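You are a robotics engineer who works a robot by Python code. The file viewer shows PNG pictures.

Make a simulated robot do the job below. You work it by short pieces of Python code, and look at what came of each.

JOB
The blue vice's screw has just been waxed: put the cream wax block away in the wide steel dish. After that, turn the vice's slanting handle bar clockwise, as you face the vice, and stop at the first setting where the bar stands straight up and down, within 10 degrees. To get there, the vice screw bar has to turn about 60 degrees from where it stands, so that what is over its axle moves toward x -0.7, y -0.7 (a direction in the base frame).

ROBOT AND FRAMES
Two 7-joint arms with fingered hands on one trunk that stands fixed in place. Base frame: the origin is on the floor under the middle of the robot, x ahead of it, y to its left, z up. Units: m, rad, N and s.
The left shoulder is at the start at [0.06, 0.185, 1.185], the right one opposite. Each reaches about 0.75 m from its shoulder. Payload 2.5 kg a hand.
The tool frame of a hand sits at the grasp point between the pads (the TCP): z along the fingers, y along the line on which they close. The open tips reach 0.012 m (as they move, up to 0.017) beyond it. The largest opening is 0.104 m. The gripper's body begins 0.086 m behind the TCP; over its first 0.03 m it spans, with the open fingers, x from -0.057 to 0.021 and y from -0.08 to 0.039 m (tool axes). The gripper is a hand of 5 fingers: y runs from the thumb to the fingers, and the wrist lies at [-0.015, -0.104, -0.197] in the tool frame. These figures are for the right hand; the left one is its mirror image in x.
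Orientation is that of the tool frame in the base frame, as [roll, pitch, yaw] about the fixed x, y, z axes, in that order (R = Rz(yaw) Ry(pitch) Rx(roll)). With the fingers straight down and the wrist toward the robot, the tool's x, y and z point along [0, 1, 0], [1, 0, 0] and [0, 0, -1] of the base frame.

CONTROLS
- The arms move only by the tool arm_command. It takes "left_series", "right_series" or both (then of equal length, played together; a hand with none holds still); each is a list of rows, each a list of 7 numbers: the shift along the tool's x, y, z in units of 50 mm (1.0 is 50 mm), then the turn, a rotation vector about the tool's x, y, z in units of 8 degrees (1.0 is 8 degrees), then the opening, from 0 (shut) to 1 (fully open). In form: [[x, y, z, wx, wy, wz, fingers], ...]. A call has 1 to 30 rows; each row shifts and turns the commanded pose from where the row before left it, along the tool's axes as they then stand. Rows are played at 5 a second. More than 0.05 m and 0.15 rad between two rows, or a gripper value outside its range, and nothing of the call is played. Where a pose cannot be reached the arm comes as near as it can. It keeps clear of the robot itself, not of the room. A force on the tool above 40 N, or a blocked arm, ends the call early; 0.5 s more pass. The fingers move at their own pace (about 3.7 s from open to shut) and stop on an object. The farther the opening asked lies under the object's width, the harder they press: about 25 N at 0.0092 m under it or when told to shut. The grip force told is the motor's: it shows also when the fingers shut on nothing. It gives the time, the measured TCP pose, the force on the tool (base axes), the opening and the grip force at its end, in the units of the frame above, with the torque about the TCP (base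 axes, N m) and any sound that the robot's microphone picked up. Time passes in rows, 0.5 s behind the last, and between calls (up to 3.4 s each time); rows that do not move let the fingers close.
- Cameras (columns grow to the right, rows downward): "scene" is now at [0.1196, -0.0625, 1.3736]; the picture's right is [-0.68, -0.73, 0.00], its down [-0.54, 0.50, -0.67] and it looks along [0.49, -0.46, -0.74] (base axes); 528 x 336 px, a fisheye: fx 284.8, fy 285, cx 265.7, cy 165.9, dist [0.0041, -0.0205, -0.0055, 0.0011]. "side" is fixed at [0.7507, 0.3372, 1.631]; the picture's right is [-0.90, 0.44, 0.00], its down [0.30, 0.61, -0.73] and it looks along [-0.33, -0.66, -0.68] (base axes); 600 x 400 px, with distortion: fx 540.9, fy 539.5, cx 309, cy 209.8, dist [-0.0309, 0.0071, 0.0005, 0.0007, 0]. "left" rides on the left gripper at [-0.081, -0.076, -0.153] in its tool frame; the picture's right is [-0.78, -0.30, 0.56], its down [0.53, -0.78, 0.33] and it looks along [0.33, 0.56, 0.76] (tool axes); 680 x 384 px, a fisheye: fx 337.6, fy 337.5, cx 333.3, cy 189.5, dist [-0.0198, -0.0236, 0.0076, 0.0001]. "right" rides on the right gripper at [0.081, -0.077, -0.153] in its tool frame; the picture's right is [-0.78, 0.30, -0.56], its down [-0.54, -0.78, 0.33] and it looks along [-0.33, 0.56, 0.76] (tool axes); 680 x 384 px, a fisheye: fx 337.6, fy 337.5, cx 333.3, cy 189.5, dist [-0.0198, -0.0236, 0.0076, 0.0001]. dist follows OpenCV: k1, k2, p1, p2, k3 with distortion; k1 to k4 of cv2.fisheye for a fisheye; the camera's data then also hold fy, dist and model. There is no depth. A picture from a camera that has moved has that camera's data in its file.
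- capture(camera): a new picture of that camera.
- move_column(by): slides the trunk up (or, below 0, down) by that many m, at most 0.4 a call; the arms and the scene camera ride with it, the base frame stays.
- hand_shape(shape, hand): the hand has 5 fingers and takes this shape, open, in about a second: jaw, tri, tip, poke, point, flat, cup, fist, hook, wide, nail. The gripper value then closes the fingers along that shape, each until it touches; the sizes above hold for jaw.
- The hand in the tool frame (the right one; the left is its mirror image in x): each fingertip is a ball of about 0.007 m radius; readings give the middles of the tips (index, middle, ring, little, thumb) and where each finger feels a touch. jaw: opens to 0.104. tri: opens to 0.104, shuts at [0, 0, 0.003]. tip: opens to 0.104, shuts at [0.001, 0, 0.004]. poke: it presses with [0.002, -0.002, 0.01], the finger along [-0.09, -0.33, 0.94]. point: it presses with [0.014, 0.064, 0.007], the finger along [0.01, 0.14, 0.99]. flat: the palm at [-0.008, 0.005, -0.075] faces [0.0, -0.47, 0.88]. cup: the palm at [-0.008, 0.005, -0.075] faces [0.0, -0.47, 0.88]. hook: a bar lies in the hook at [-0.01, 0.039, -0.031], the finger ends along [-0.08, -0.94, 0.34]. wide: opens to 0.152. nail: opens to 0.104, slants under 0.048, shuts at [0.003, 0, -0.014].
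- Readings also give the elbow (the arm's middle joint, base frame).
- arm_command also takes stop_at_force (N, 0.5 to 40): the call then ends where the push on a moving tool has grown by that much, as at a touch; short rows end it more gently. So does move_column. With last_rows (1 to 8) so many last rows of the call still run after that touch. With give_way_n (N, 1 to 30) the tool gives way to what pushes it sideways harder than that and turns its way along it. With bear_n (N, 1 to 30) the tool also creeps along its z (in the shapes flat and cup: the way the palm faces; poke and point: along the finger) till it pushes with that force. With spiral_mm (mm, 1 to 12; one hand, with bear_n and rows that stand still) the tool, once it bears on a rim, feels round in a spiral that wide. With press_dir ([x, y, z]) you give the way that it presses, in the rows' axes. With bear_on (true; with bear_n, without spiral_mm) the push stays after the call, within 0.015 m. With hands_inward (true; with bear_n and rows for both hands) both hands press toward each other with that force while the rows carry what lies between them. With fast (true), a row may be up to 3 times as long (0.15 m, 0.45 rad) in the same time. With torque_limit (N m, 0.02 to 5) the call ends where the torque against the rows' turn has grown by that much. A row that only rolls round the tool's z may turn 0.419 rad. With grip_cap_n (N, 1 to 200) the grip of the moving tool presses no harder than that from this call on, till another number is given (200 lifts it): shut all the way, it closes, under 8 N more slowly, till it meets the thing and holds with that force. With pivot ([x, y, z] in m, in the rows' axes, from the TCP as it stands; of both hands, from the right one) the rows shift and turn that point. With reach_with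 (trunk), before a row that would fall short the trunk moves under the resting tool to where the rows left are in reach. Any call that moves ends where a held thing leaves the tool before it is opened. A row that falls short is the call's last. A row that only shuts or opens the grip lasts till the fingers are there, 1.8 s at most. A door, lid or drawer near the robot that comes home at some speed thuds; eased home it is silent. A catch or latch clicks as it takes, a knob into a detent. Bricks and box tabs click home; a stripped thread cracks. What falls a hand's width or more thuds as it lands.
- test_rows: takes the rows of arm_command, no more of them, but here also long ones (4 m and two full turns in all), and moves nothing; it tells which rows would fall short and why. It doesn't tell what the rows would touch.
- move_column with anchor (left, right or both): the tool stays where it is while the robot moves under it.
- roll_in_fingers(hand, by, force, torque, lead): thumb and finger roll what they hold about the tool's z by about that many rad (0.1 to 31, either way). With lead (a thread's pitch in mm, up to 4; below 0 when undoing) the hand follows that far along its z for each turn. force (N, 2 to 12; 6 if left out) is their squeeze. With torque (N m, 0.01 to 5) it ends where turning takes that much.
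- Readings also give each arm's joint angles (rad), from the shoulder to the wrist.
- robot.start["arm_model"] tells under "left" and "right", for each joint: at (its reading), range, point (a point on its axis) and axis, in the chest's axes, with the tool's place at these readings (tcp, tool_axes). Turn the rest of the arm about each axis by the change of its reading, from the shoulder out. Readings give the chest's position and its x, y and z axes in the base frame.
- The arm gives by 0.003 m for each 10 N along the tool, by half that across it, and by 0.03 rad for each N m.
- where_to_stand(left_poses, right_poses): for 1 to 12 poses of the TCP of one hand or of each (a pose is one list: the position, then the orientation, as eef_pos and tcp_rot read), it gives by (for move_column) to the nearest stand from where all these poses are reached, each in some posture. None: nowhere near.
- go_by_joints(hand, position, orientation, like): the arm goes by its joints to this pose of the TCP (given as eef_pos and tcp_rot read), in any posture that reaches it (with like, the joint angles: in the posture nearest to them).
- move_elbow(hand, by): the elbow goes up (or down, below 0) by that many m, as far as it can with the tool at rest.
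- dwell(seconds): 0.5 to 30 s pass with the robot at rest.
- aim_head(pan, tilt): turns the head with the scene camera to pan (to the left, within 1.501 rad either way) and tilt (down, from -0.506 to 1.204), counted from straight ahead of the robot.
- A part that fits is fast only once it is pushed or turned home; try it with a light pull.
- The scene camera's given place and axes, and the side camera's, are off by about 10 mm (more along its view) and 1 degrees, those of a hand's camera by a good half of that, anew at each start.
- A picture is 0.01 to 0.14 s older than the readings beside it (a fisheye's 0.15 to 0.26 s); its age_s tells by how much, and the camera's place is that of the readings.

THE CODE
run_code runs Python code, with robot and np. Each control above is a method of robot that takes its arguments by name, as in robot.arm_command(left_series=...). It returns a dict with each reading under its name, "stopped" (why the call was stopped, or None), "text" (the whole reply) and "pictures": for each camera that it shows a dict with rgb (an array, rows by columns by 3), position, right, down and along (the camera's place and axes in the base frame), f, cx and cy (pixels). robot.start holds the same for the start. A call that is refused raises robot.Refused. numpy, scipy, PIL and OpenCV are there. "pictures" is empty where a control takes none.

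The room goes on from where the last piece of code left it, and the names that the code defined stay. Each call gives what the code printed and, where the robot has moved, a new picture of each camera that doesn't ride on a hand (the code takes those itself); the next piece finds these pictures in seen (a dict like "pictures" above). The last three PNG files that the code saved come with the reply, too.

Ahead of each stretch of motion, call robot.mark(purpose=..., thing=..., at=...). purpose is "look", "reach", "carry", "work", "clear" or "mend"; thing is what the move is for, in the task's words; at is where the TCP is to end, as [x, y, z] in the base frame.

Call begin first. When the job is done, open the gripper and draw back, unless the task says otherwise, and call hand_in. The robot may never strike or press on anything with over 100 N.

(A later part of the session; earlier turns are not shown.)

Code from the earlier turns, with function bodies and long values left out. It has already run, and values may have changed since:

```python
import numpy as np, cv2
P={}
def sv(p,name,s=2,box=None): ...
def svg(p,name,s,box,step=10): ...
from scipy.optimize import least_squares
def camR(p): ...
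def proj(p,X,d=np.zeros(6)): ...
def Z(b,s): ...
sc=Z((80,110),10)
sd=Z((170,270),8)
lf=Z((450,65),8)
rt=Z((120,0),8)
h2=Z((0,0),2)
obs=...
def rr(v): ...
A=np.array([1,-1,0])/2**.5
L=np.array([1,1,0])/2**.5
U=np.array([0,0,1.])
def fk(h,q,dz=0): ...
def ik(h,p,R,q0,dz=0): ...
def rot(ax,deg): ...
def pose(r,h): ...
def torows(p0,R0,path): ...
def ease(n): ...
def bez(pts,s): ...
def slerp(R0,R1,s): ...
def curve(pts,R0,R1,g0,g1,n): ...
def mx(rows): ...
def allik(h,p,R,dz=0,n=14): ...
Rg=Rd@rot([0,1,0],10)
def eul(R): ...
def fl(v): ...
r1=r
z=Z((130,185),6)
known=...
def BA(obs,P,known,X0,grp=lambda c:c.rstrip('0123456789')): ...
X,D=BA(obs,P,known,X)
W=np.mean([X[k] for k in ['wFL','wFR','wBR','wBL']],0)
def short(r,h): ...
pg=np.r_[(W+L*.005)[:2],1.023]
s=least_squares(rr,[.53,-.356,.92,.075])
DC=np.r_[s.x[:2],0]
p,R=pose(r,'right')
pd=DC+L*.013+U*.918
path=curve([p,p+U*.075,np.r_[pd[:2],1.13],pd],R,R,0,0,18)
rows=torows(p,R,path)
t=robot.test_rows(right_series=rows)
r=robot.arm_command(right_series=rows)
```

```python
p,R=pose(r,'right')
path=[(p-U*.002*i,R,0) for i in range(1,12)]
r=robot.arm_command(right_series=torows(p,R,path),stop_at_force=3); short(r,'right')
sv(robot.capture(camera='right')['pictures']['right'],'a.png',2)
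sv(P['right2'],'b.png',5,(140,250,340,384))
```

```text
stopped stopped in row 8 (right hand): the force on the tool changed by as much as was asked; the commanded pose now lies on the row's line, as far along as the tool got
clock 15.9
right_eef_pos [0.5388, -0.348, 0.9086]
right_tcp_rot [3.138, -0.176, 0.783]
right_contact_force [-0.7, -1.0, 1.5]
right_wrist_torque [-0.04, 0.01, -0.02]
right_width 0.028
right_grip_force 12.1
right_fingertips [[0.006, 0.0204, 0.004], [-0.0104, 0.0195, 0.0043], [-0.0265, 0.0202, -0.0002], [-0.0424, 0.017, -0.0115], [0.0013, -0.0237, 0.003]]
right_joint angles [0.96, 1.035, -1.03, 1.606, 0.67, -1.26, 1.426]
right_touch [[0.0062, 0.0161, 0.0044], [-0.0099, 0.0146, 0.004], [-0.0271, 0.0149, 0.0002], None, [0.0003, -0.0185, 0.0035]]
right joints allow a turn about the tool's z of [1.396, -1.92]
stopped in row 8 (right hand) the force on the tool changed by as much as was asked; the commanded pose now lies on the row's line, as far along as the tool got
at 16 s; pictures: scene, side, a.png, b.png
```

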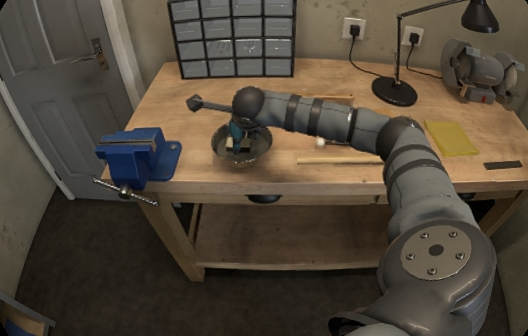

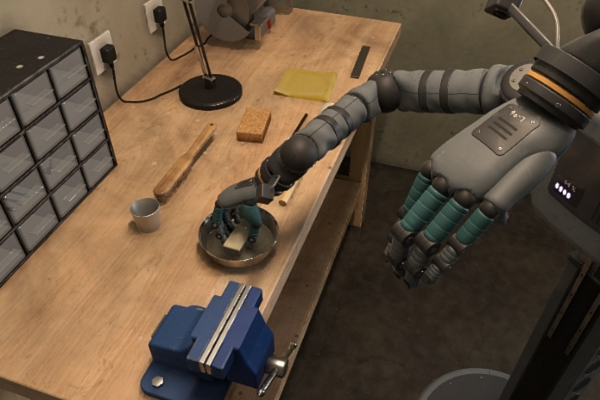

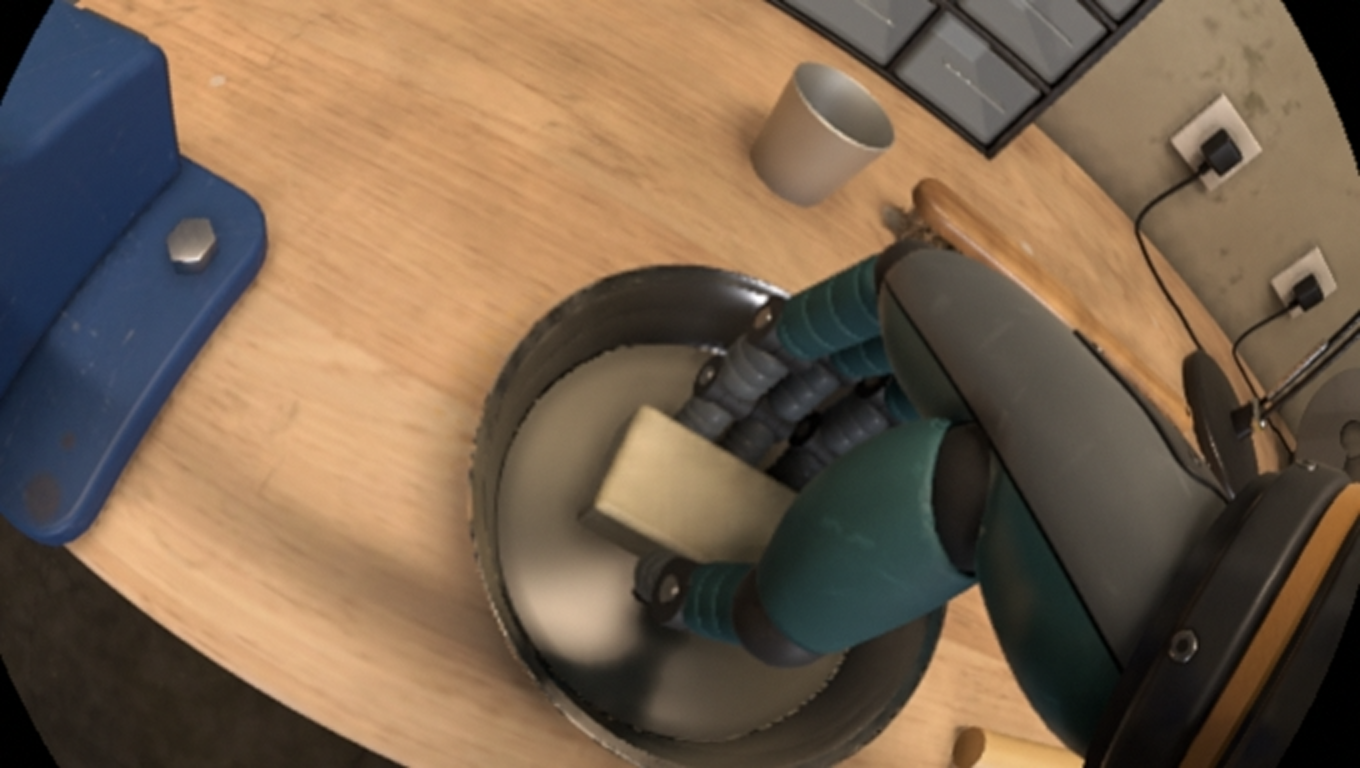

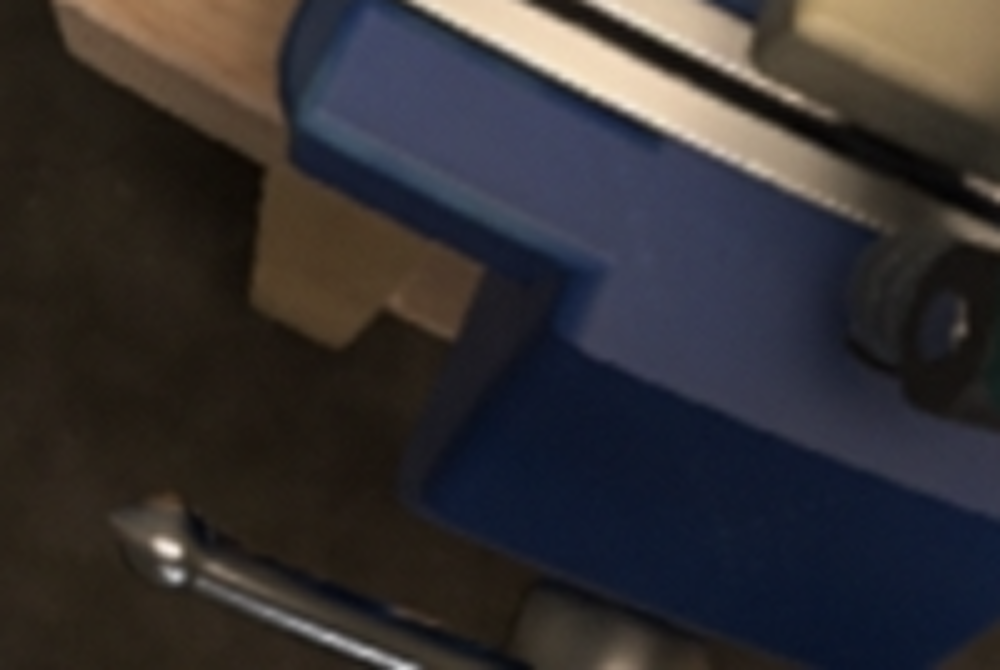

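```python
rD=r
H=(X['barL']+X['barR'])/2; print('H',H)
def loc(x): d=x-H; return np.array([d@L,d@A,d@U])
def tri(o):
    s=least_squares(lambda x:np.concatenate([proj(P[c],x,D[c.rstrip('0123456789')])[0]-uv for c,uv in o.items()]),H); return s.x,np.abs(s.fun).max()
z5=Z((140,250),5)
for n,o in dict(kneeL=dict(scene=sc(315,690),left=lf(405,785),side=sd(690,835),right1=z(330,905),right2=z5(415,505)),
                kneeR=dict(scene=sc(580,688),right=rt(285,510),side=sd(828,515),right1=z(735,1097)),
                botR=dict(scene=sc(635,800),right=rt(252,628),left=lf(742,898)),
                hubtop=dict(right=rt(112,445),side=sd(925,785),scene=sc(438,845)),
                barL=dict(right2=z5(160,543),right1=z(103,928),scene=sc(148,700),left=lf(212,810),side=sd(730,980))).items():
    x,e=tri(o); print(n,loc(x),e)
for k in ['mFL','mFR','jFL','jFR','corner','barL','barR']: print(k,loc(X[k]))
def Rbar(ang,sgn,t,t2=0):
    e=L*np.cos(np.radians(ang))+U*np.sin(np.radians(ang)); x=sgn*e
    return e,np.array([x,np.cross(A,x),A]).T@rot([1,0,0],t)@rot([0,1,0],t2)
for h,sgn,end,t,t2 in [('left',1,1,15,0),('left',1,1,25,0),('left',1,1,25,-15),('left',1,1,35,-15),('left',-1,-1,10,0),('right',1,-1,25,0),('right',1,-1,35,20)]:
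    print(h,sgn,end,t,t2)
    e,R=Rbar(30,sgn,t,t2); sol=allik(h,H+end*e*.05,R,n=10)
    sol=sorted([o for o in sol if o[0]>.1],key=lambda o:np.linalg.norm(o[1]-rD[h+'_joint angles']))[:2]
    for o in sol:
        q=o[1]; print('  ',*o)
        for ang in [50,70,90]:
            e,R=Rbar(ang,sgn,t,t2); q,e1,e2=ik(h,H+end*e*.05,R,q)
        print('      ->',q,round(e1,4),round(e2,3))
```

```text
H [ 0.5841 -0.0611  0.9264]
kneeL [0.0363 0.0199 0.0197] 2.244161311638095
kneeR [-0.0358  0.0204  0.0227] 0.44253225613465474
botR [-0.036   0.02   -0.0146] 0.46634218160676255
hubtop [ 0.0002 -0.0101  0.0023] 0.6350105825481194
barL [ 0.0661 -0.0002  0.0381] 0.9616210379793415
mFL [0.0347 0.0413 0.0779]
mFR [-0.0355  0.0419  0.0772]
jFL [0.0699 0.05   0.0771]
jFR [-0.0703  0.05    0.0772]
corner [ 0.1296  0.0753 -0.0495]
barL [0.0654 0.0001 0.038 ]
barR [-0.0654 -0.0001 -0.038 ]
left 1 1 15 0
   0.68 [ 0.9926  0.2786 -1.5244  0.7143  0.6943  0.945  -0.0225] [0.2833 0.2396 1.0409]
      -> [ 1.1114  0.4694 -1.547   1.2279  0.3368  0.471  -0.7271] 0.0 0.0
   0.64 [ 0.8518  0.2421 -1.0952  0.7141  0.2003  0.8807  0.1472] [0.2672 0.2321 1.0164]
      -> [ 0.9377  0.441  -1.2351  1.228  -0.2267  0.4617 -0.3537] 0.0 0.0
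left 1 1 25 0
   0.81 [ 0.963   0.4079 -1.3951  1.0475  0.6967  0.5627 -0.1317] [0.2726 0.2736 1.0419]
      -> [ 0.9074  0.4618 -1.276   1.3931  0.2778  0.1734 -0.8574] 0.0 0.0
   0.81 [ 1.115   0.4107 -1.7072  1.0477  1.075   0.677  -0.2926] [0.2889 0.2742 1.0701]
      -> [ 1.0091  0.4814 -1.4383  1.393   0.8075  0.2251 -1.2832] 0.0 0.0
left 1 1 25 -15
   0.76 [ 1.1878  0.3544 -1.7335  0.8164  0.6232  0.7761  0.3625] [0.3008 0.2597 1.0848]
      -> [ 1.2324  0.5045 -1.5984  1.4602  0.2126  0.0229 -0.3355] 0.0 0.0
   0.67 [ 1.2481  0.3402 -1.8937  0.8159  0.8067  0.8169  0.2977] [0.3061 0.2567 1.0962]
      -> [ 1.2378  0.5043 -1.6065  1.4601  0.417   0.0245 -0.5346] 0.0 0.0
left 1 1 35 -15
   0.83 [ 1.2576  0.4385 -1.7391  1.0566  0.6627  0.4635  0.3592] [0.3003 0.2813 1.1039]
      -> [ 1.0966  0.4713 -1.4389  1.5643  0.0421 -0.2711 -0.2653] 0.0 0.0
   0.55 [ 0.7075  0.1447 -0.4096  1.0565 -1.4163  0.7329  1.4425] [0.2491 0.2157 0.993 ]
      -> [ 0.583   0.1791 -0.6437  1.5642 -2.3588  0.5823  1.4591] 0.0 0.0
left -1 -1 10 0
   0.15 [ 0.1964 -0.2496 -0.3127  1.46    0.1638 -0.5921  2.203 ] [0.1301 0.112  0.9336]
      -> [ 0.2869 -0.2566 -0.167   0.9951 -0.3218  0.2412  1.6889] 0.0 0.0
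   0.16 [ 0.2006 -0.2373 -0.3272  1.4601  0.1573 -0.5899  2.2282] [0.1312 0.1149 0.933 ]
      -> [ 0.2863 -0.26   -0.1608  0.9951 -0.3417  0.2423  1.7029] 0.0 0.0
right 1 -1 25 0
right 1 -1 35 20
   0.25 [ 0.712   0.1474 -1.4994  1.1537 -0.9181 -1.762   2.6256] [ 0.2381 -0.2054  0.9815]
      -> [ 0.3143 -0.2499 -0.5335  1.1694 -1.5708 -1.253   3.002 ] 0.0526 0.489
   0.4 [ 0.3648  0.0023 -0.8566  1.1535 -1.5221 -1.389   2.4903] [ 0.1692 -0.1709  0.9374]
      -> [ 0.3143 -0.2499 -0.5335  1.1694 -1.5708 -1.253   3.002 ] 0.0526 0.489
at 16 s; pictures: none, as the robot has not moved
```

```python
p,R=pose(rD,'right')
pe=p+U*.14-L*.05-A*.04
path=[(p,R,.46),(p,R,.46)]+[(a,b,.46 if a[2]<.96 else .46+.3*(a[2]-.96)/(pe[2]-.96)) for a,b,_ in curve([p,p+U*.07,p+U*.11,pe],R,R,.46,.46,10)]
rows=torows(p,R,path); t=robot.test_rows(right_series=rows); print(t['text'],mx(rows))
assert 'every row is in reach' in t['text']
robot.mark(purpose='clear',thing='cream wax block',at=fl(pe))
r=robot.arm_command(right_series=rows); short(r,'right')
sv(robot.capture(camera='right')['pictures']['right'],'a.png',2)
# plan left approach
TL_=18; RAD=.054
e,Rb=Rbar(30,1,TL_); pb=H+e*RAD-Rb[:,2]*.002
preb=pb-Rb[:,2]*.075
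ql=np.array(r['left_joint angles'])
qb,e1,e2=ik('left',preb,Rb,np.array([.9,.4,-1.3,1.2,.6,.9,0])); print(qb,e1,e2)
pl,Rl=pose(r,'left')
for s in np.linspace(0,1,13):
    a,b,pts=fk('left',ql+(qb-ql)*s); d=(preb-pl)/np.linalg.norm(preb-pl); print(a,loc(a),b[:,2],round(np.linalg.norm(np.cross(a-pl,d)),3))
path=curve([pl,preb-Rb[:,2]*.08,preb],Rl,Rb,1,.4,18)+curve([preb,pb],Rb,Rb,.4,.4,4)
for ang in range(40,91,10):
    e,R=Rbar(ang,1,TL_); path.append((H+e*RAD-R[:,2]*.002,R,0))
print(robot.test_rows(left_series=torows(pl,Rl,path))['text'])
```

```text
every row is in reach
right fingertips at the last pose, as now bent (base frame): [[0.495, -0.364, 1.045], [0.482, -0.376, 1.042], [0.471, -0.387, 1.044], [0.456, -0.398, 1.053], [0.459, -0.336, 1.045]] (np.float64(0.02309462922548434), np.float64(0.0))
stopped None
clock 19.8
right_eef_pos [0.4748, -0.3556, 1.0476]
right_tcp_rot [3.138, -0.176, 0.783]
right_contact_force [-0.8, -0.2, -0.4]
right_wrist_torque [0.01, -0.03, -0.02]
right_width 0.0818
right_grip_force 0.1
right_fingertips [[0.0056, 0.0465, 0.0039], [-0.0106, 0.0472, 0.0036], [-0.0279, 0.0465, 0.0005], [-0.043, 0.0477, -0.0146], [0.0003, -0.0481, 0.0034]]
right_joint angles [1.14, 1.255, -0.841, 1.927, 0.941, -1.611, 1.346]
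right joints allow a turn about the tool's z of [2.094, -2.618]
[ 0.8186  0.6576 -1.2815  1.3568  0.6127  0.6456 -0.1302] 3.1543593105054117e-06 2.4634048629744903e-05
[0.4685 0.0913 1.289 ] [ 0.026  -0.1895  0.3627] [ 0.0011 -0.0011 -1.    ] 0.004
[0.5139 0.0764 1.2636] [ 0.0476 -0.1468  0.3372] [ 0.076  -0.0601 -0.9953] 0.034
[0.5548 0.0643 1.2375] [ 0.0679 -0.1094  0.3111] [ 0.1578 -0.1125 -0.9811] 0.067
[0.5901 0.0547 1.2107] [ 0.0862 -0.0776  0.2844] [ 0.2445 -0.1585 -0.9566] 0.094
[0.6191 0.0473 1.1832] [ 0.1014 -0.0518  0.2569] [ 0.3337 -0.1989 -0.9215] 0.115
[0.641  0.0414 1.1552] [ 0.1128 -0.0322  0.2288] [ 0.4226 -0.2356 -0.8752] 0.129
[0.6552 0.0366 1.1269] [ 0.1194 -0.0188  0.2005] [ 0.508  -0.2709 -0.8176] 0.135
[0.661  0.0323 1.0986] [ 0.1204 -0.0117  0.1722] [ 0.5869 -0.3074 -0.749 ] 0.133
[0.658  0.0282 1.0706] [ 0.1154 -0.0109  0.1443] [ 0.6561 -0.3475 -0.6699] 0.123
[0.646  0.0241 1.0436] [ 0.1041 -0.0165  0.1173] [ 0.7125 -0.3932 -0.5812] 0.104
[0.625  0.0203 1.0181] [ 0.0865 -0.0286  0.0917] [ 0.7535 -0.4452 -0.4839] 0.077
[0.5951 0.0171 0.9946] [ 0.0631 -0.0475  0.0683] [ 0.777  -0.5027 -0.379 ] 0.042
[0.5569 0.0153 0.974 ] [ 0.0349 -0.0732  0.0476] [ 0.7818 -0.5633 -0.2676] 0.0
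every row is in reach
left fingertips at the last pose, as now bent (base frame): [[0.557, -0.113, 0.975], [0.558, -0.114, 0.992], [0.554, -0.113, 1.009], [0.538, -0.102, 1.024], [0.61, -0.008, 0.981]]
at 20 s; pictures: scene, side, a.png
```

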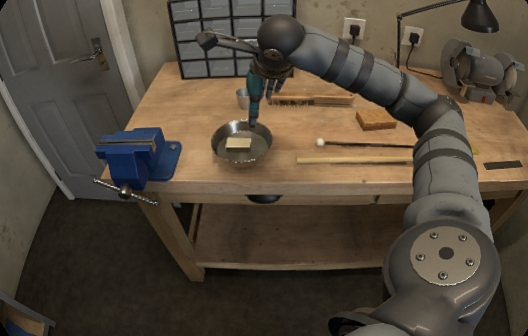

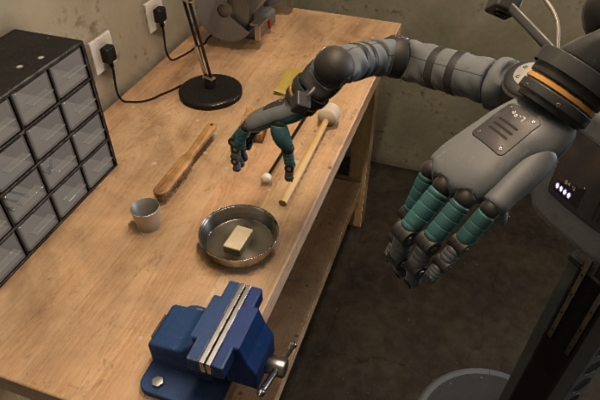

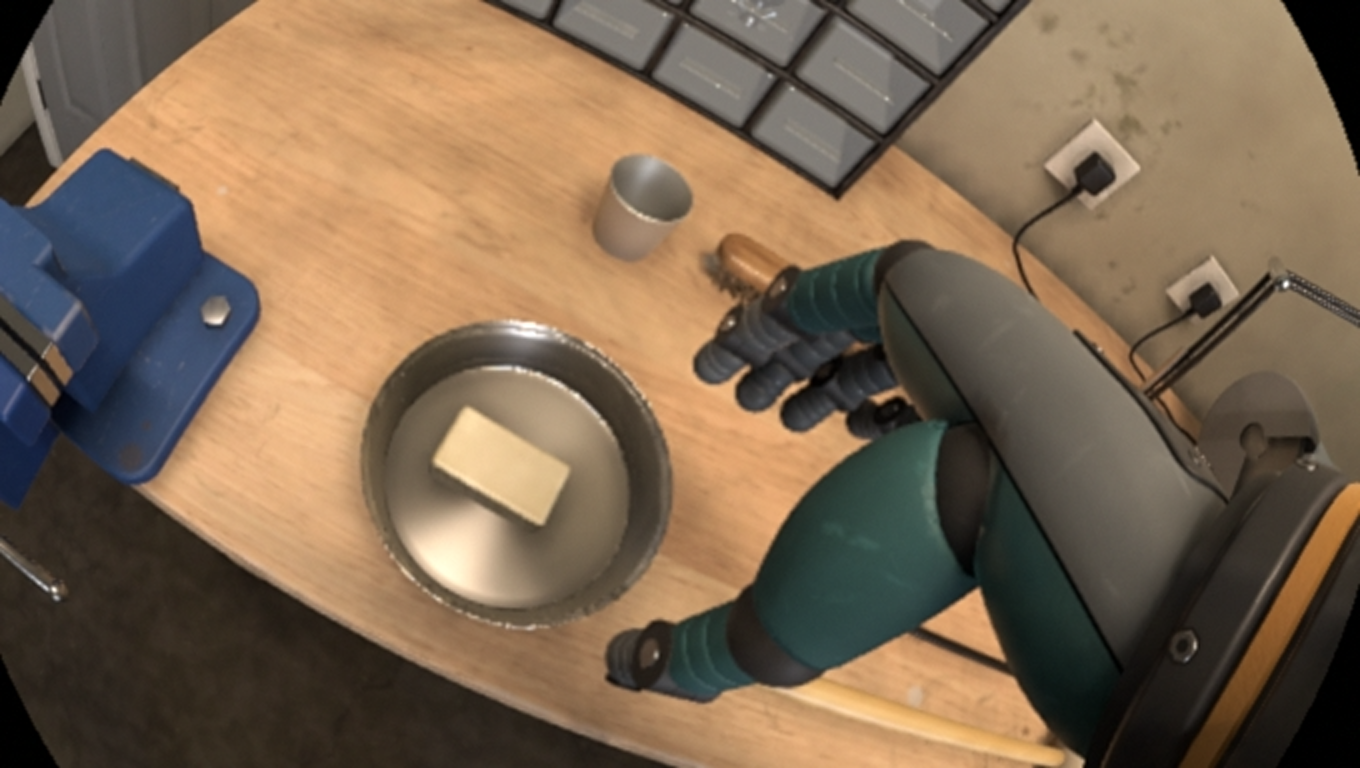

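```python
preb=pb-Rb[:,2]*.05
path=curve([pl,preb-Rb[:,2]*.10,preb],Rl,Rb,1,.33,18)
chk=path+curve([preb,pb],Rb,Rb,.33,.33,3)
for ang in np.linspace(37.5,90,8):
    e,R=Rbar(ang,1,TL_); chk.append((H+e*RAD-R[:,2]*.002,R,0))
t=robot.test_rows(left_series=torows(pl,Rl,chk)); rows=torows(pl,Rl,path); print(t['text'],mx(rows))
assert 'every row is in reach' in t['text']
robot.mark(purpose='reach',thing="vice's handle bar",at=fl(pb))
r=robot.arm_command(left_series=rows); short(r,'left'); print(preb,eul(Rb))
P['left4']=robot.capture(camera='left')['pictures']['left']; sv(P['left4'],'a.png',2)
P['scene4']=robot.capture(camera='scene')['pictures']['scene']; svg(P['scene4'],'b.png',8,(40,110,190,240))
P['side4']=robot.capture(camera='side')['pictures']['side']; svg(P['side4'],'c.png',8,(220,290,380,400))
for k in ['barL','barR','mFL','mFR','jFL','jFR']: print(k,proj(P['left4'],X[k],D['left'])*2+1)
```

```text
every row is in reach
left fingertips at the last pose, as now bent (base frame): [[0.557, -0.113, 0.975], [0.557, -0.114, 0.992], [0.553, -0.113, 1.009], [0.538, -0.102, 1.024], [0.61, -0.008, 0.981]] (np.float64(0.035338414278477434), np.float64(0.14721456034020874))
stopped None
clock 24.2
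left_eef_pos [0.5769, 0.0003, 0.9671]
left_tcp_rot [1.882, -0.528, 0.784]
left_contact_force [0.2, -0.1, -0.2]
left_wrist_torque [-0.03, -0.04, -0.03]
left_width 0.0357
left_grip_force 0.1
left_fingertips [[-0.0061, 0.0238, 0.0037], [0.0107, 0.0247, 0.004], [0.0262, 0.0254, -0.0009], [0.0429, 0.0265, -0.0116], [-0.0001, -0.0244, 0.0014]]
left_joint angles [0.424, 0.131, -0.215, 1.227, -1.012, 0.826, 0.81]
left joints allow a turn about the tool's z of [4.014, -1.047]
[0.5765 0.0013 0.9673] [1.8849555921538759, -0.5235987755982987, 0.7853981633974483]
barL [[716.5833 570.0443]]
barR [[1098.7442  331.8729]]
mFL [[710.6004 438.4934]]
mFR [[790.1771 287.1422]]
jFL [[682.897  509.4807]]
jFR [[831.4833 218.0619]]
at 24 s; pictures: scene, side, a.png, b.png, c.png
```

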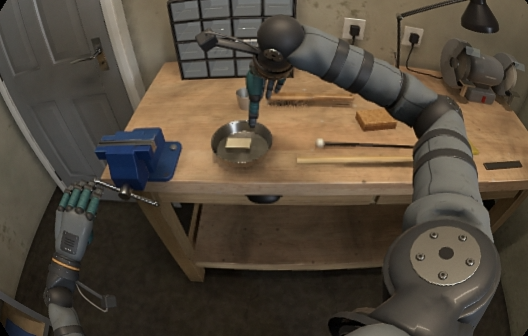

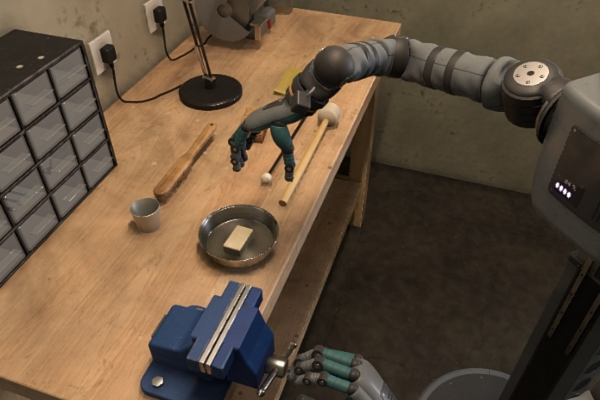

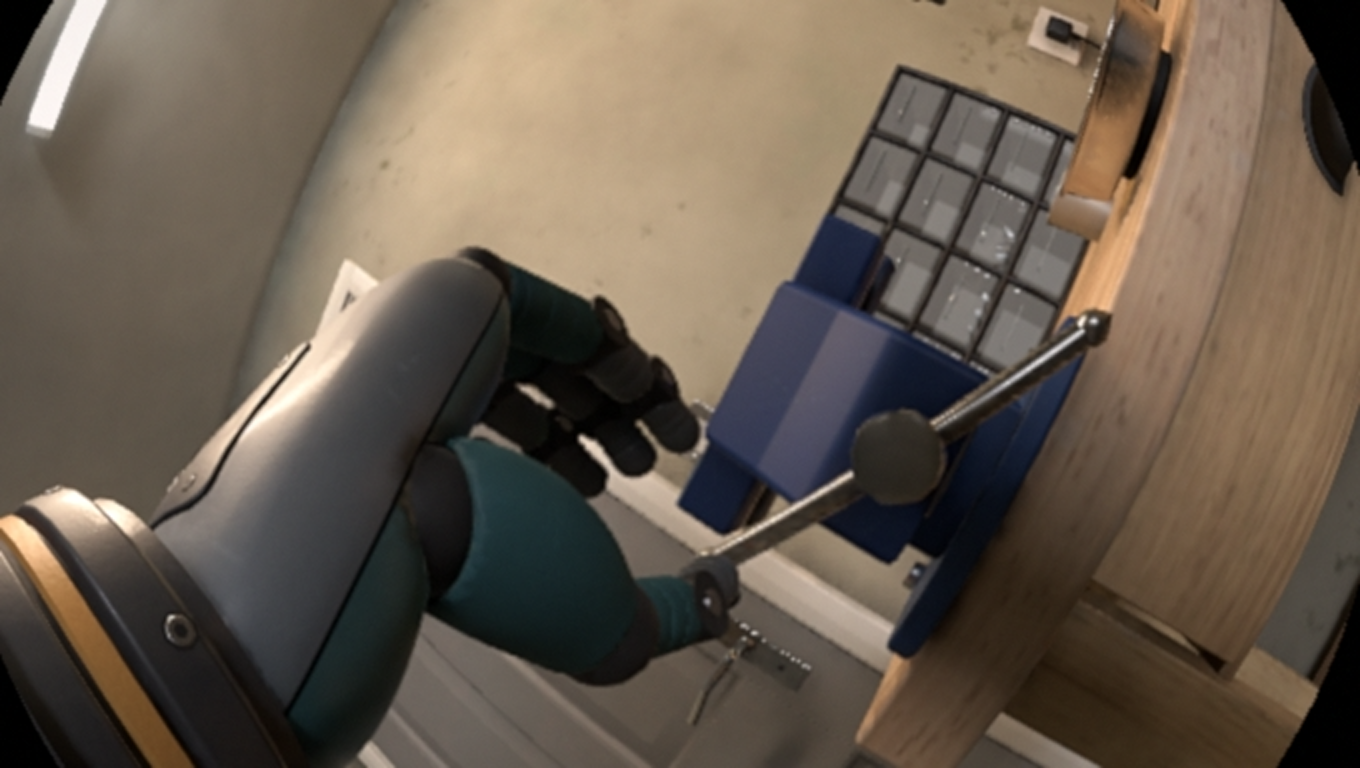

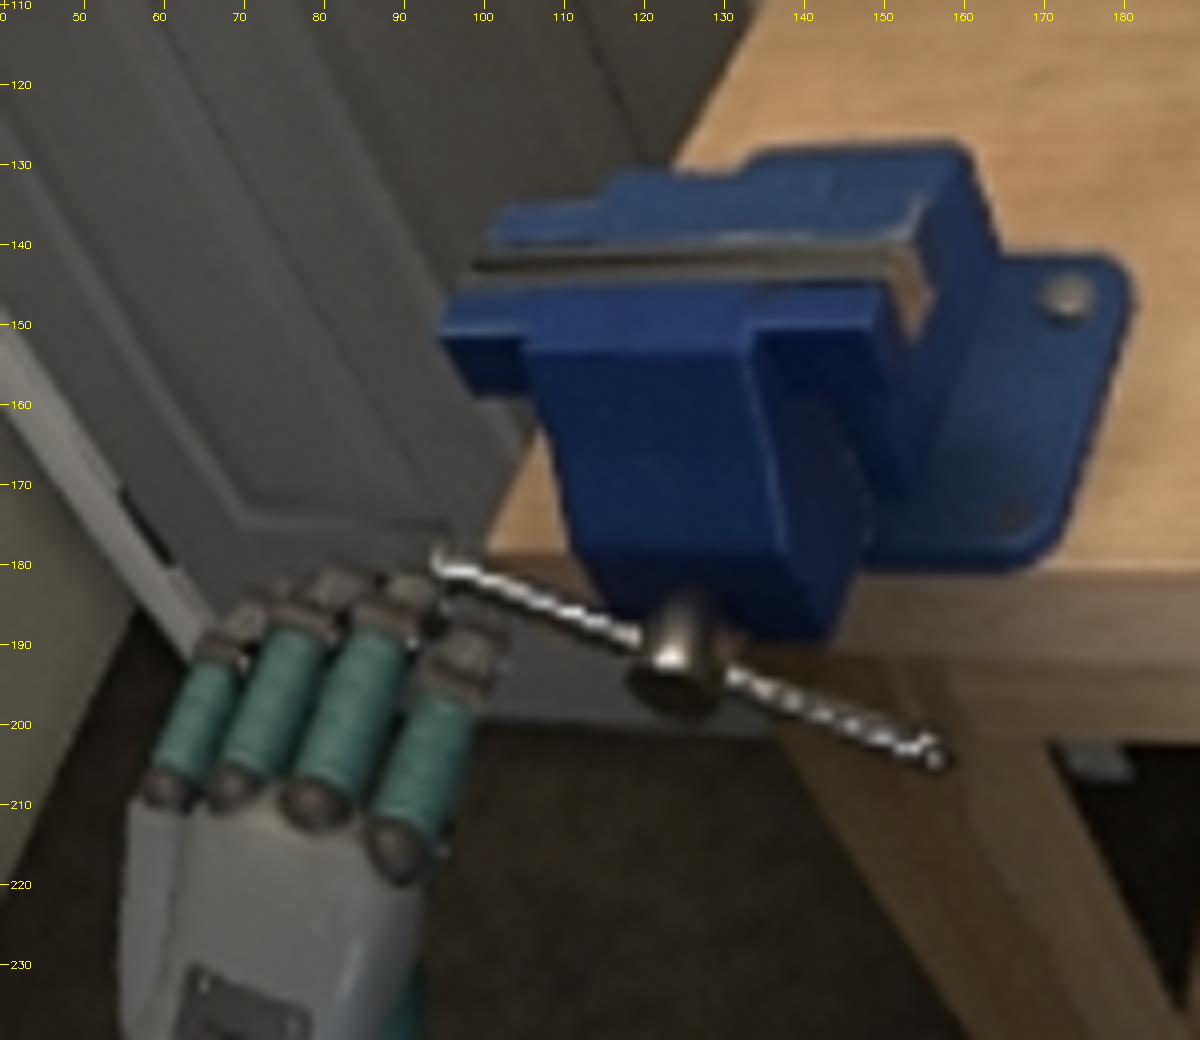

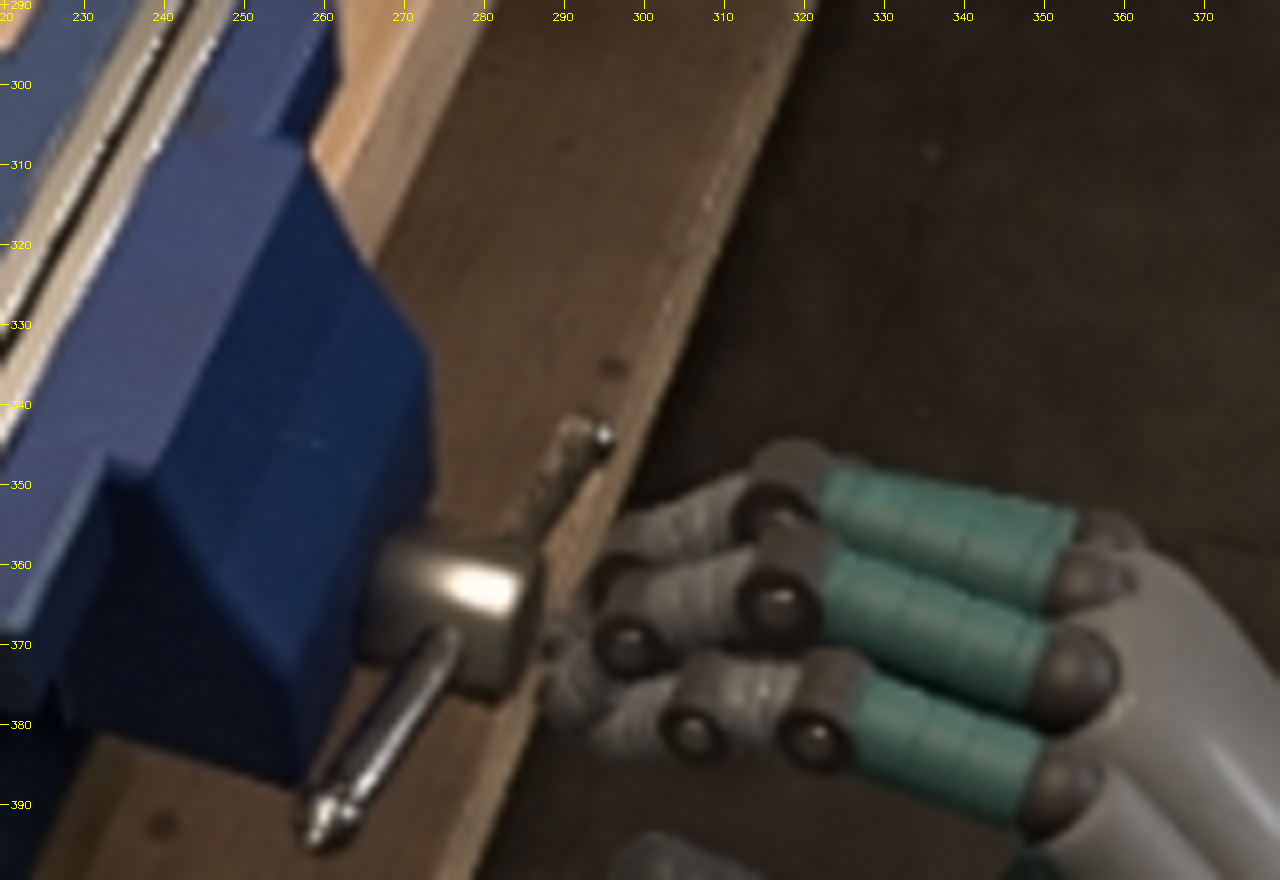

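```python
for k,v in dict(barR=(1094,327),mFL=(706,432),mFR=(785,281),jFL=(679,503),jFR=(828,212)).items(): obs[k]['left4']=h2(*v)
obs['barL']['right2']=z5(160,543); obs['bolt']['right3']=h2(194,257); obs['spot']['right3']=h2(216,97); obs['cab']['right3']=h2(981,164); obs['cup']['right3']=h2(829,118)
p,R=pose(r,'left'); T4=p+np.array(r['left_fingertips'])@R.T
known+=[('left4',T4[0],h2(677,430),2),('left4',T4[1],h2(634,454),2),('left4',T4[2],h2(585,475),2)]
X,D=BA(obs,P,known,X)
H=(X['barL']+X['barR'])/2; b=X['barL']-X['barR']; print('H',H,np.degrees(np.arctan2(b@U,b@L)),b@A, proj(P['left4'],H-A*.01,D['left'])*2+1)
e,Rb=Rbar(30,1,TL_); pb=H+e*RAD-Rb[:,2]*.002; print(pb,R.T@(pb-p))
assert np.abs((R.T@(pb-p))[:2]).max()<.005
r=robot.arm_command(left_series=torows(p,R,curve([p,pb],R,Rb,.33,.33,6))); short(r,'left')
def looks():
    sv(robot.capture(camera='left')['pictures']['left'],'a.png',2)
    svg(robot.capture(camera='scene')['pictures']['scene'],'b.png',8,(40,110,190,240))
    svg(robot.capture(camera='side')['pictures']['side'],'c.png',8,(220,270,380,400))
looks()
```

```text
wFL [ 0.6587 -0.0952  1.0241] [0.0006 0.0007 0.0011] {'scene': 0.5, 'side': 0.4, 'left': 0.2, 'right': 0.9, 'right1': 0.4}
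wFR [ 0.6176 -0.1374  1.024 ] [0.0006 0.0007 0.001 ] {'scene': 0.2, 'side': 0.3, 'left': 0.7, 'right': 0.8, 'right1': 0.5}
wBR [ 0.6407 -0.1604  1.0248] [0.0006 0.0007 0.0011] {'scene': 0.4, 'side': 0.3, 'left': 0.2, 'right': 0.2, 'right1': 0.3}
wBL [ 0.6824 -0.1189  1.0251] [0.0007 0.0007 0.0011] {'scene': 0.5, 'side': 0.2, 'left': 0.5, 'right': 0.1, 'right1': 0.5}
wFRb [ 0.6191 -0.1367  1.0059] [0.0016 0.0009 0.0019] {'scene': 0.6, 'left': 0.2, 'right': 0.2}
barL [ 0.6296 -0.0143  0.9652] [0.0006 0.0007 0.0012] {'scene': 0.5, 'side': 0.3, 'left': 0.4, 'right': 0.3, 'right1': 1.2, 'right2': 0.6}
barR [ 0.5371 -0.107   0.8889] [0.0007 0.0009 0.0008] {'scene': 0.1, 'side': 0.3, 'left': 0.5, 'right': 0.4, 'left4': 0.1}
bolt [ 0.6546 -0.227   0.9013] [0.0009 0.0007 0.0013] {'scene': 0.3, 'left': 0.1, 'right': 0.4, 'right1': 0.2, 'right3': 0.3}
jFL [ 0.6677 -0.0471  1.0043] [0.0006 0.0006 0.0008] {'scene': 0.0, 'side': 0.1, 'left': 0.5, 'right1': 0.4, 'left4': 0.4}
jFR [ 0.5685 -0.1462  1.0044] [0.0006 0.0007 0.0007] {'scene': 0.7, 'side': 0.6, 'left': 0.4, 'right': 0.5, 'left4': 0.4}
mFL [ 0.6367 -0.0657  1.0053] [0.0006 0.0006 0.0007] {'scene': 0.1, 'side': 1.3, 'left': 0.4, 'right': 0.3, 'right1': 1.0, 'left4': 0.2}
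mFR [ 0.5876 -0.1157  1.0047] [0.0005 0.0006 0.0007] {'scene': 1.1, 'side': 0.4, 'left': 0.3, 'right': 0.2, 'right1': 0.5, 'left4': 0.3}
gL [ 0.6861 -0.0649  1.0047] [0.0007 0.0007 0.0014] {'scene': 0.1, 'side': 0.3, 'left': 0.5, 'right1': 0.3}
gR [ 0.5862 -0.1643  1.0049] [0.0009 0.0008 0.0012] {'scene': 0.4, 'side': 0.4, 'left': 0.9, 'right': 0.5}
corner [ 0.7281 -0.0223  0.8777] [0.0015 0.001  0.0032] {'scene': 0.2, 'left': 0.3, 'right1': 0.3}
dish [ 0.5312 -0.3554  0.8937] [0.0011 0.0012 0.0019] {'scene': 0.4, 'side': 0.9, 'left': 1.1, 'right': 0.1}
ball [ 0.4081 -0.5074  0.894 ] [0.0011 0.002  0.0026] {'scene': 0.4, 'side': 0.3, 'right': 0.4}
cup [ 0.6718 -0.4869  0.9294] [0.0014 0.0022 0.0017] {'scene': 0.3, 'side': 0.6, 'left': 0.8, 'right3': 0.6}
stick [ 0.4083 -0.4227  0.8905] [0.0009 0.0012 0.0019] {'scene': 0.8, 'side': 0.4, 'right': 0.3, 'right1': 0.6}
cab [ 0.6866 -0.7108  0.8836] [0.0016 0.0042 0.0025] {'scene': 0.5, 'side': 0.4, 'right3': 0.3}
cabL [ 0.9636 -0.4324  0.886 ] [0.003  0.0022 0.003 ] {'scene': 0.5, 'right': 0.2, 'right1': 0.1}
hole [ 0.4574 -0.7146  0.9209] [0.0017 0.0047 0.0035] {'scene': 0.3, 'side': 0.2}
cloth [ 0.2419 -0.8359  0.8914] [0.0024 0.0074 0.005 ] {'scene': 0.2, 'side': 0.2}
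boltL [ 0.7491 -0.1324  0.9021] [0.001  0.0013 0.0029] {'right1': 0.2, 'side': 0.2}
spot [ 0.753  -0.2343  0.8807] [0.0009 0.0008 0.0012] {'right1': 0.4, 'side': 0.2, 'right': 0.1, 'right3': 0.3}
right1 [-1.9 -2.3]; right1 [-3.2  0.1]; right1 [-3.9 -0.6]; right1 [ 1.7 -2.7]; scene1 [ 0.3 -0.1]; scene1 [-0.2 -0. ]; scene1 [-0.2 -0.1]; scene1 [ 0.7 -0.7]; side1 [-0.5  0.4]; side1 [-0.7  1. ]; side1 [-0.8  0.2]; left1 [ 0.2 -1.4]; scene [-0.1  0. ]; scene [ 0.3 -0.3]; side [0.5 0.6]; side [ 1.1 -0.2]; left [-2.2 -2.4]; left [-2.2 -2.1]; left [-1.4 -0.3]; left [-4.5 -2.7]; left4 [2.2 1. ]; left4 [1.8 1.9]; left4 [2.3 0.6]; {'scene': array([-0.0023, -0.0037, -0.0102, -0.0049, -0.006 ,  0.0218]), 'side': array([ 0.0036, -0.0051,  0.0003,  0.0011,  0.0177, -0.0036]), 'left': array([-0.0039,  0.    ,  0.004 ,  0.002 , -0.0069, -0.0038]), 'right': array([-0.0058,  0.0034,  0.0011,  0.0054, -0.0063, -0.0039])}
H [ 0.5834 -0.0607  0.9271] 30.21927015297319 -0.0001742932851352264 [[896.9519 456.5302]]
[ 0.6149 -0.0265  0.9546] [ 0.0006 -0.0001  0.0481]
stopped None
clock 26.5
left_eef_pos [0.6118, -0.025, 0.9559]
left_tcp_rot [1.884, -0.522, 0.786]
left_contact_force [0.1, 1.1, -0.6]
left_wrist_torque [0.0, -0.01, -0.01]
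left_width 0.0358
left_grip_force 0.0
left_fingertips [[-0.0053, 0.0251, 0.0043], [0.0107, 0.0247, 0.004], [0.0262, 0.0254, -0.0009], [0.0429, 0.0265, -0.0116], [0.0002, -0.0239, 0.0027]]
left_joint angles [0.59, 0.024, -0.201, 0.908, -0.981, 0.887, 0.654]
left joints allow a turn about the tool's z of [4.189, -0.698]
at 27 s; pictures: scene, side, a.png, b.png, c.png
```

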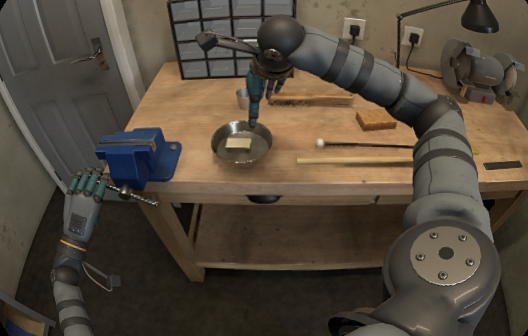

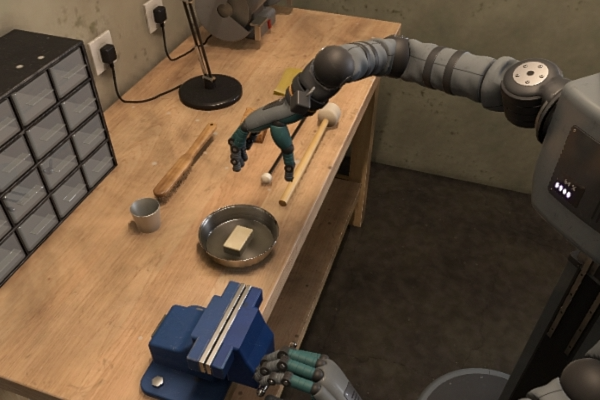

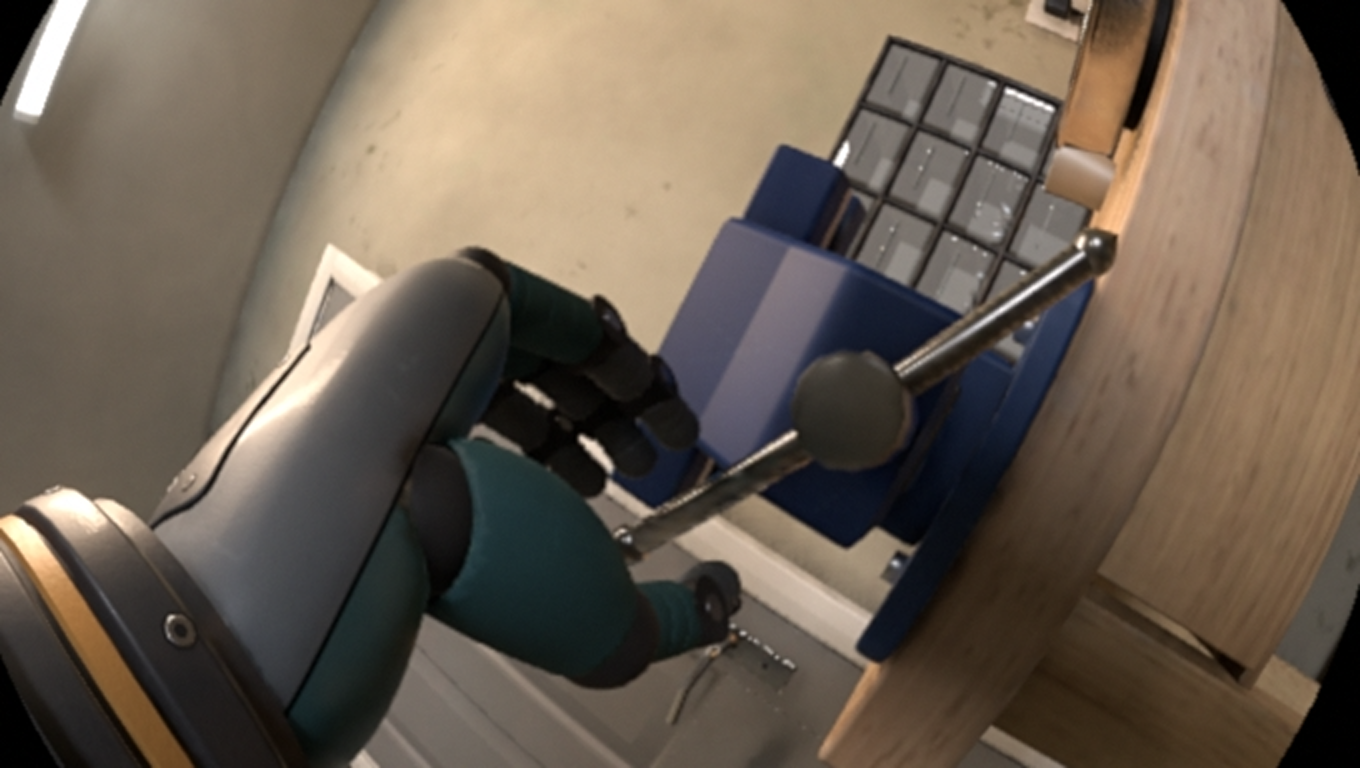

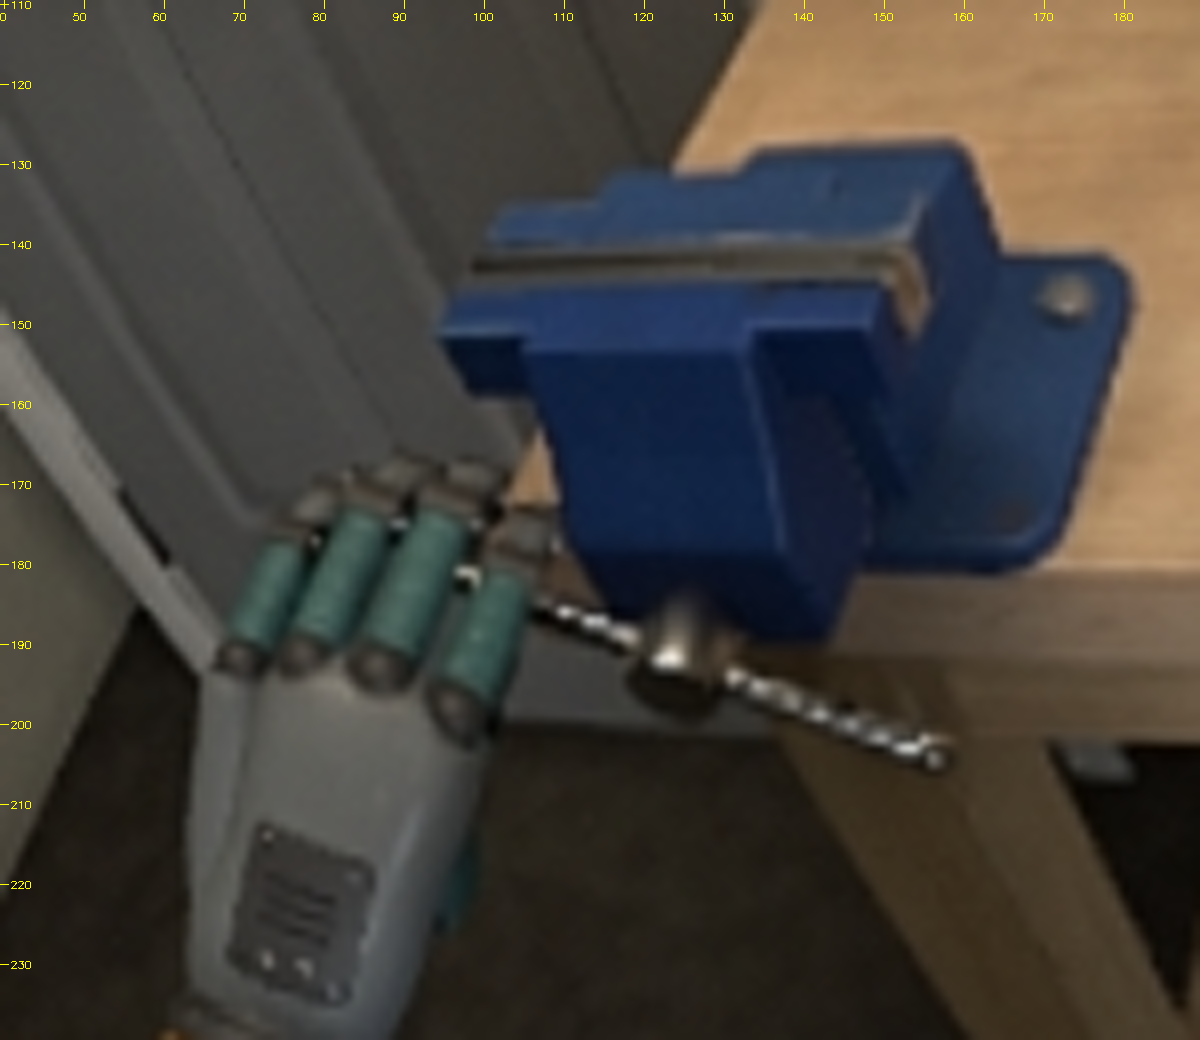

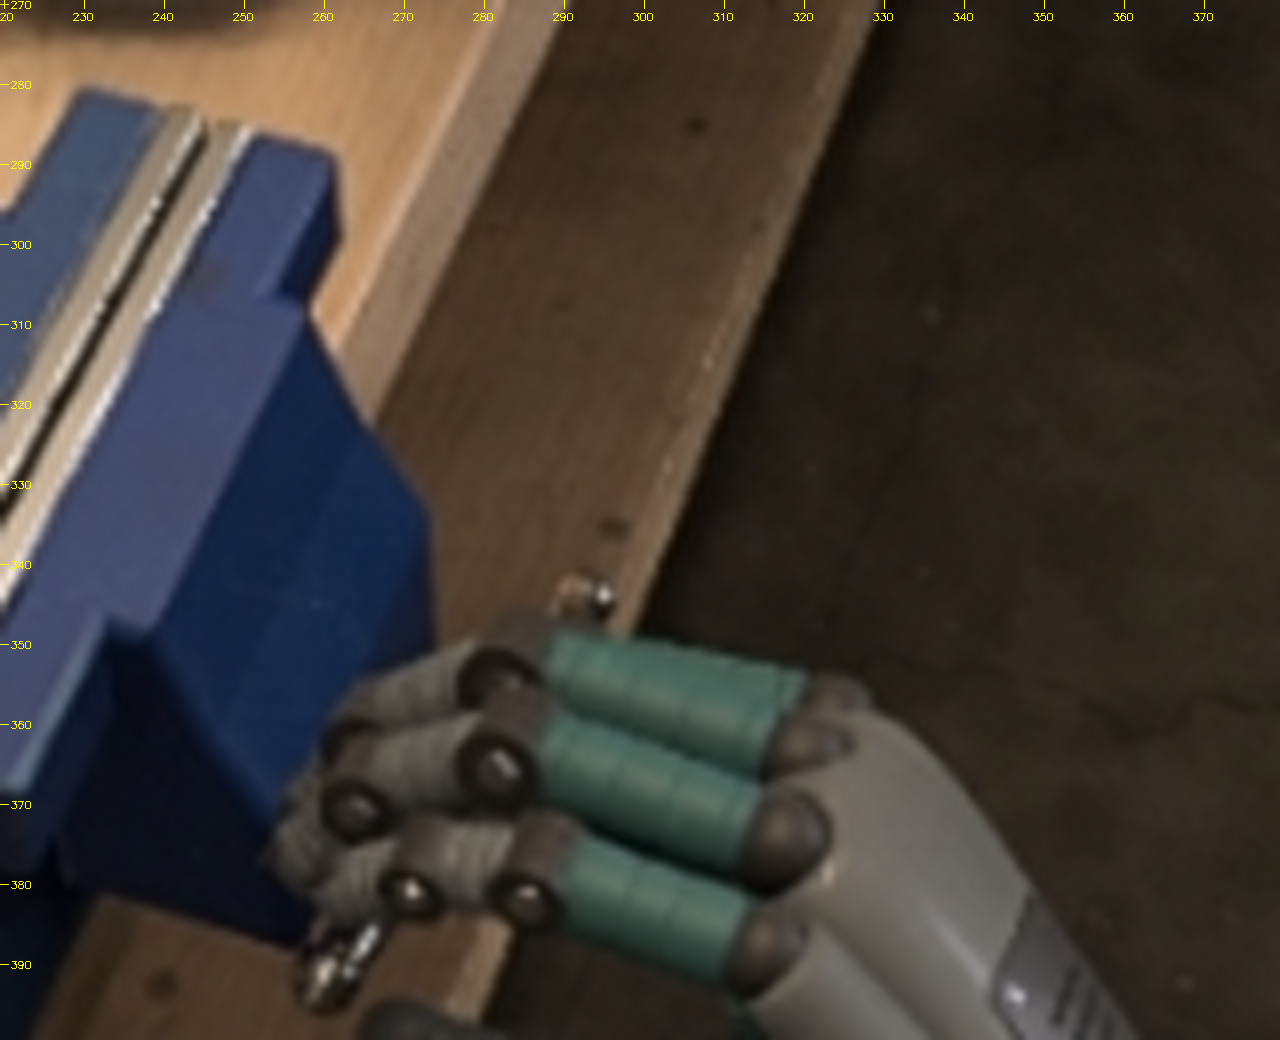

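```python
rr_=robot.capture(camera='left'); 
p,R=pose(rr_,'left') if 'left_eef_pos' in rr_ else pose(r,'left'); print(p,R.T@(pb-p))
pt=p+(pb-p)*.8
r=robot.arm_command(left_series=torows(p,R,[(pt,R,.2),(pt,R,0),(pt,R,0),(pt,R,0)]),grip_cap_n=18); short(r,'left')
p,R=pose(r,'left'); print(R.T@(H+e*RAD-p))
looks()
```

```text
[ 0.6118 -0.025   0.9559] [ 0.0003 -0.0006  0.0036]
stopped None
clock 28.9
left_eef_pos [0.6154, -0.0262, 0.9543]
left_tcp_rot [1.883, -0.522, 0.788]
left_contact_force [0.7, 0.0, 1.4]
left_wrist_torque [0.04, -0.05, 0.02]
left_width 0.004
left_grip_force 13.0
left_fingertips [[-0.0066, 0.0078, 0.0043], [0.011, 0.0088, 0.0039], [0.0275, 0.0072, -0.0004], [0.0432, 0.005, -0.0123], [-0.0004, -0.0104, 0.0031]]
left_joint angles [0.607, 0.017, -0.197, 0.874, -0.977, 0.895, 0.637]
left_mean force [1.02, -1.04, 0.76]
left_touch [[-0.0067, 0.0046, 0.003], [0.01, 0.0044, 0.003], [0.024, 0.0027, -0.0005], None, [0.0004, -0.0066, 0.0019]]
right_mean force [0.47, 0.45, -0.1]
left joints allow a turn about the tool's z of [4.189, -0.698]
[-0.0003  0.0005  0.0017]
at 29 s; pictures: scene, side, a.png, b.png, c.png
```

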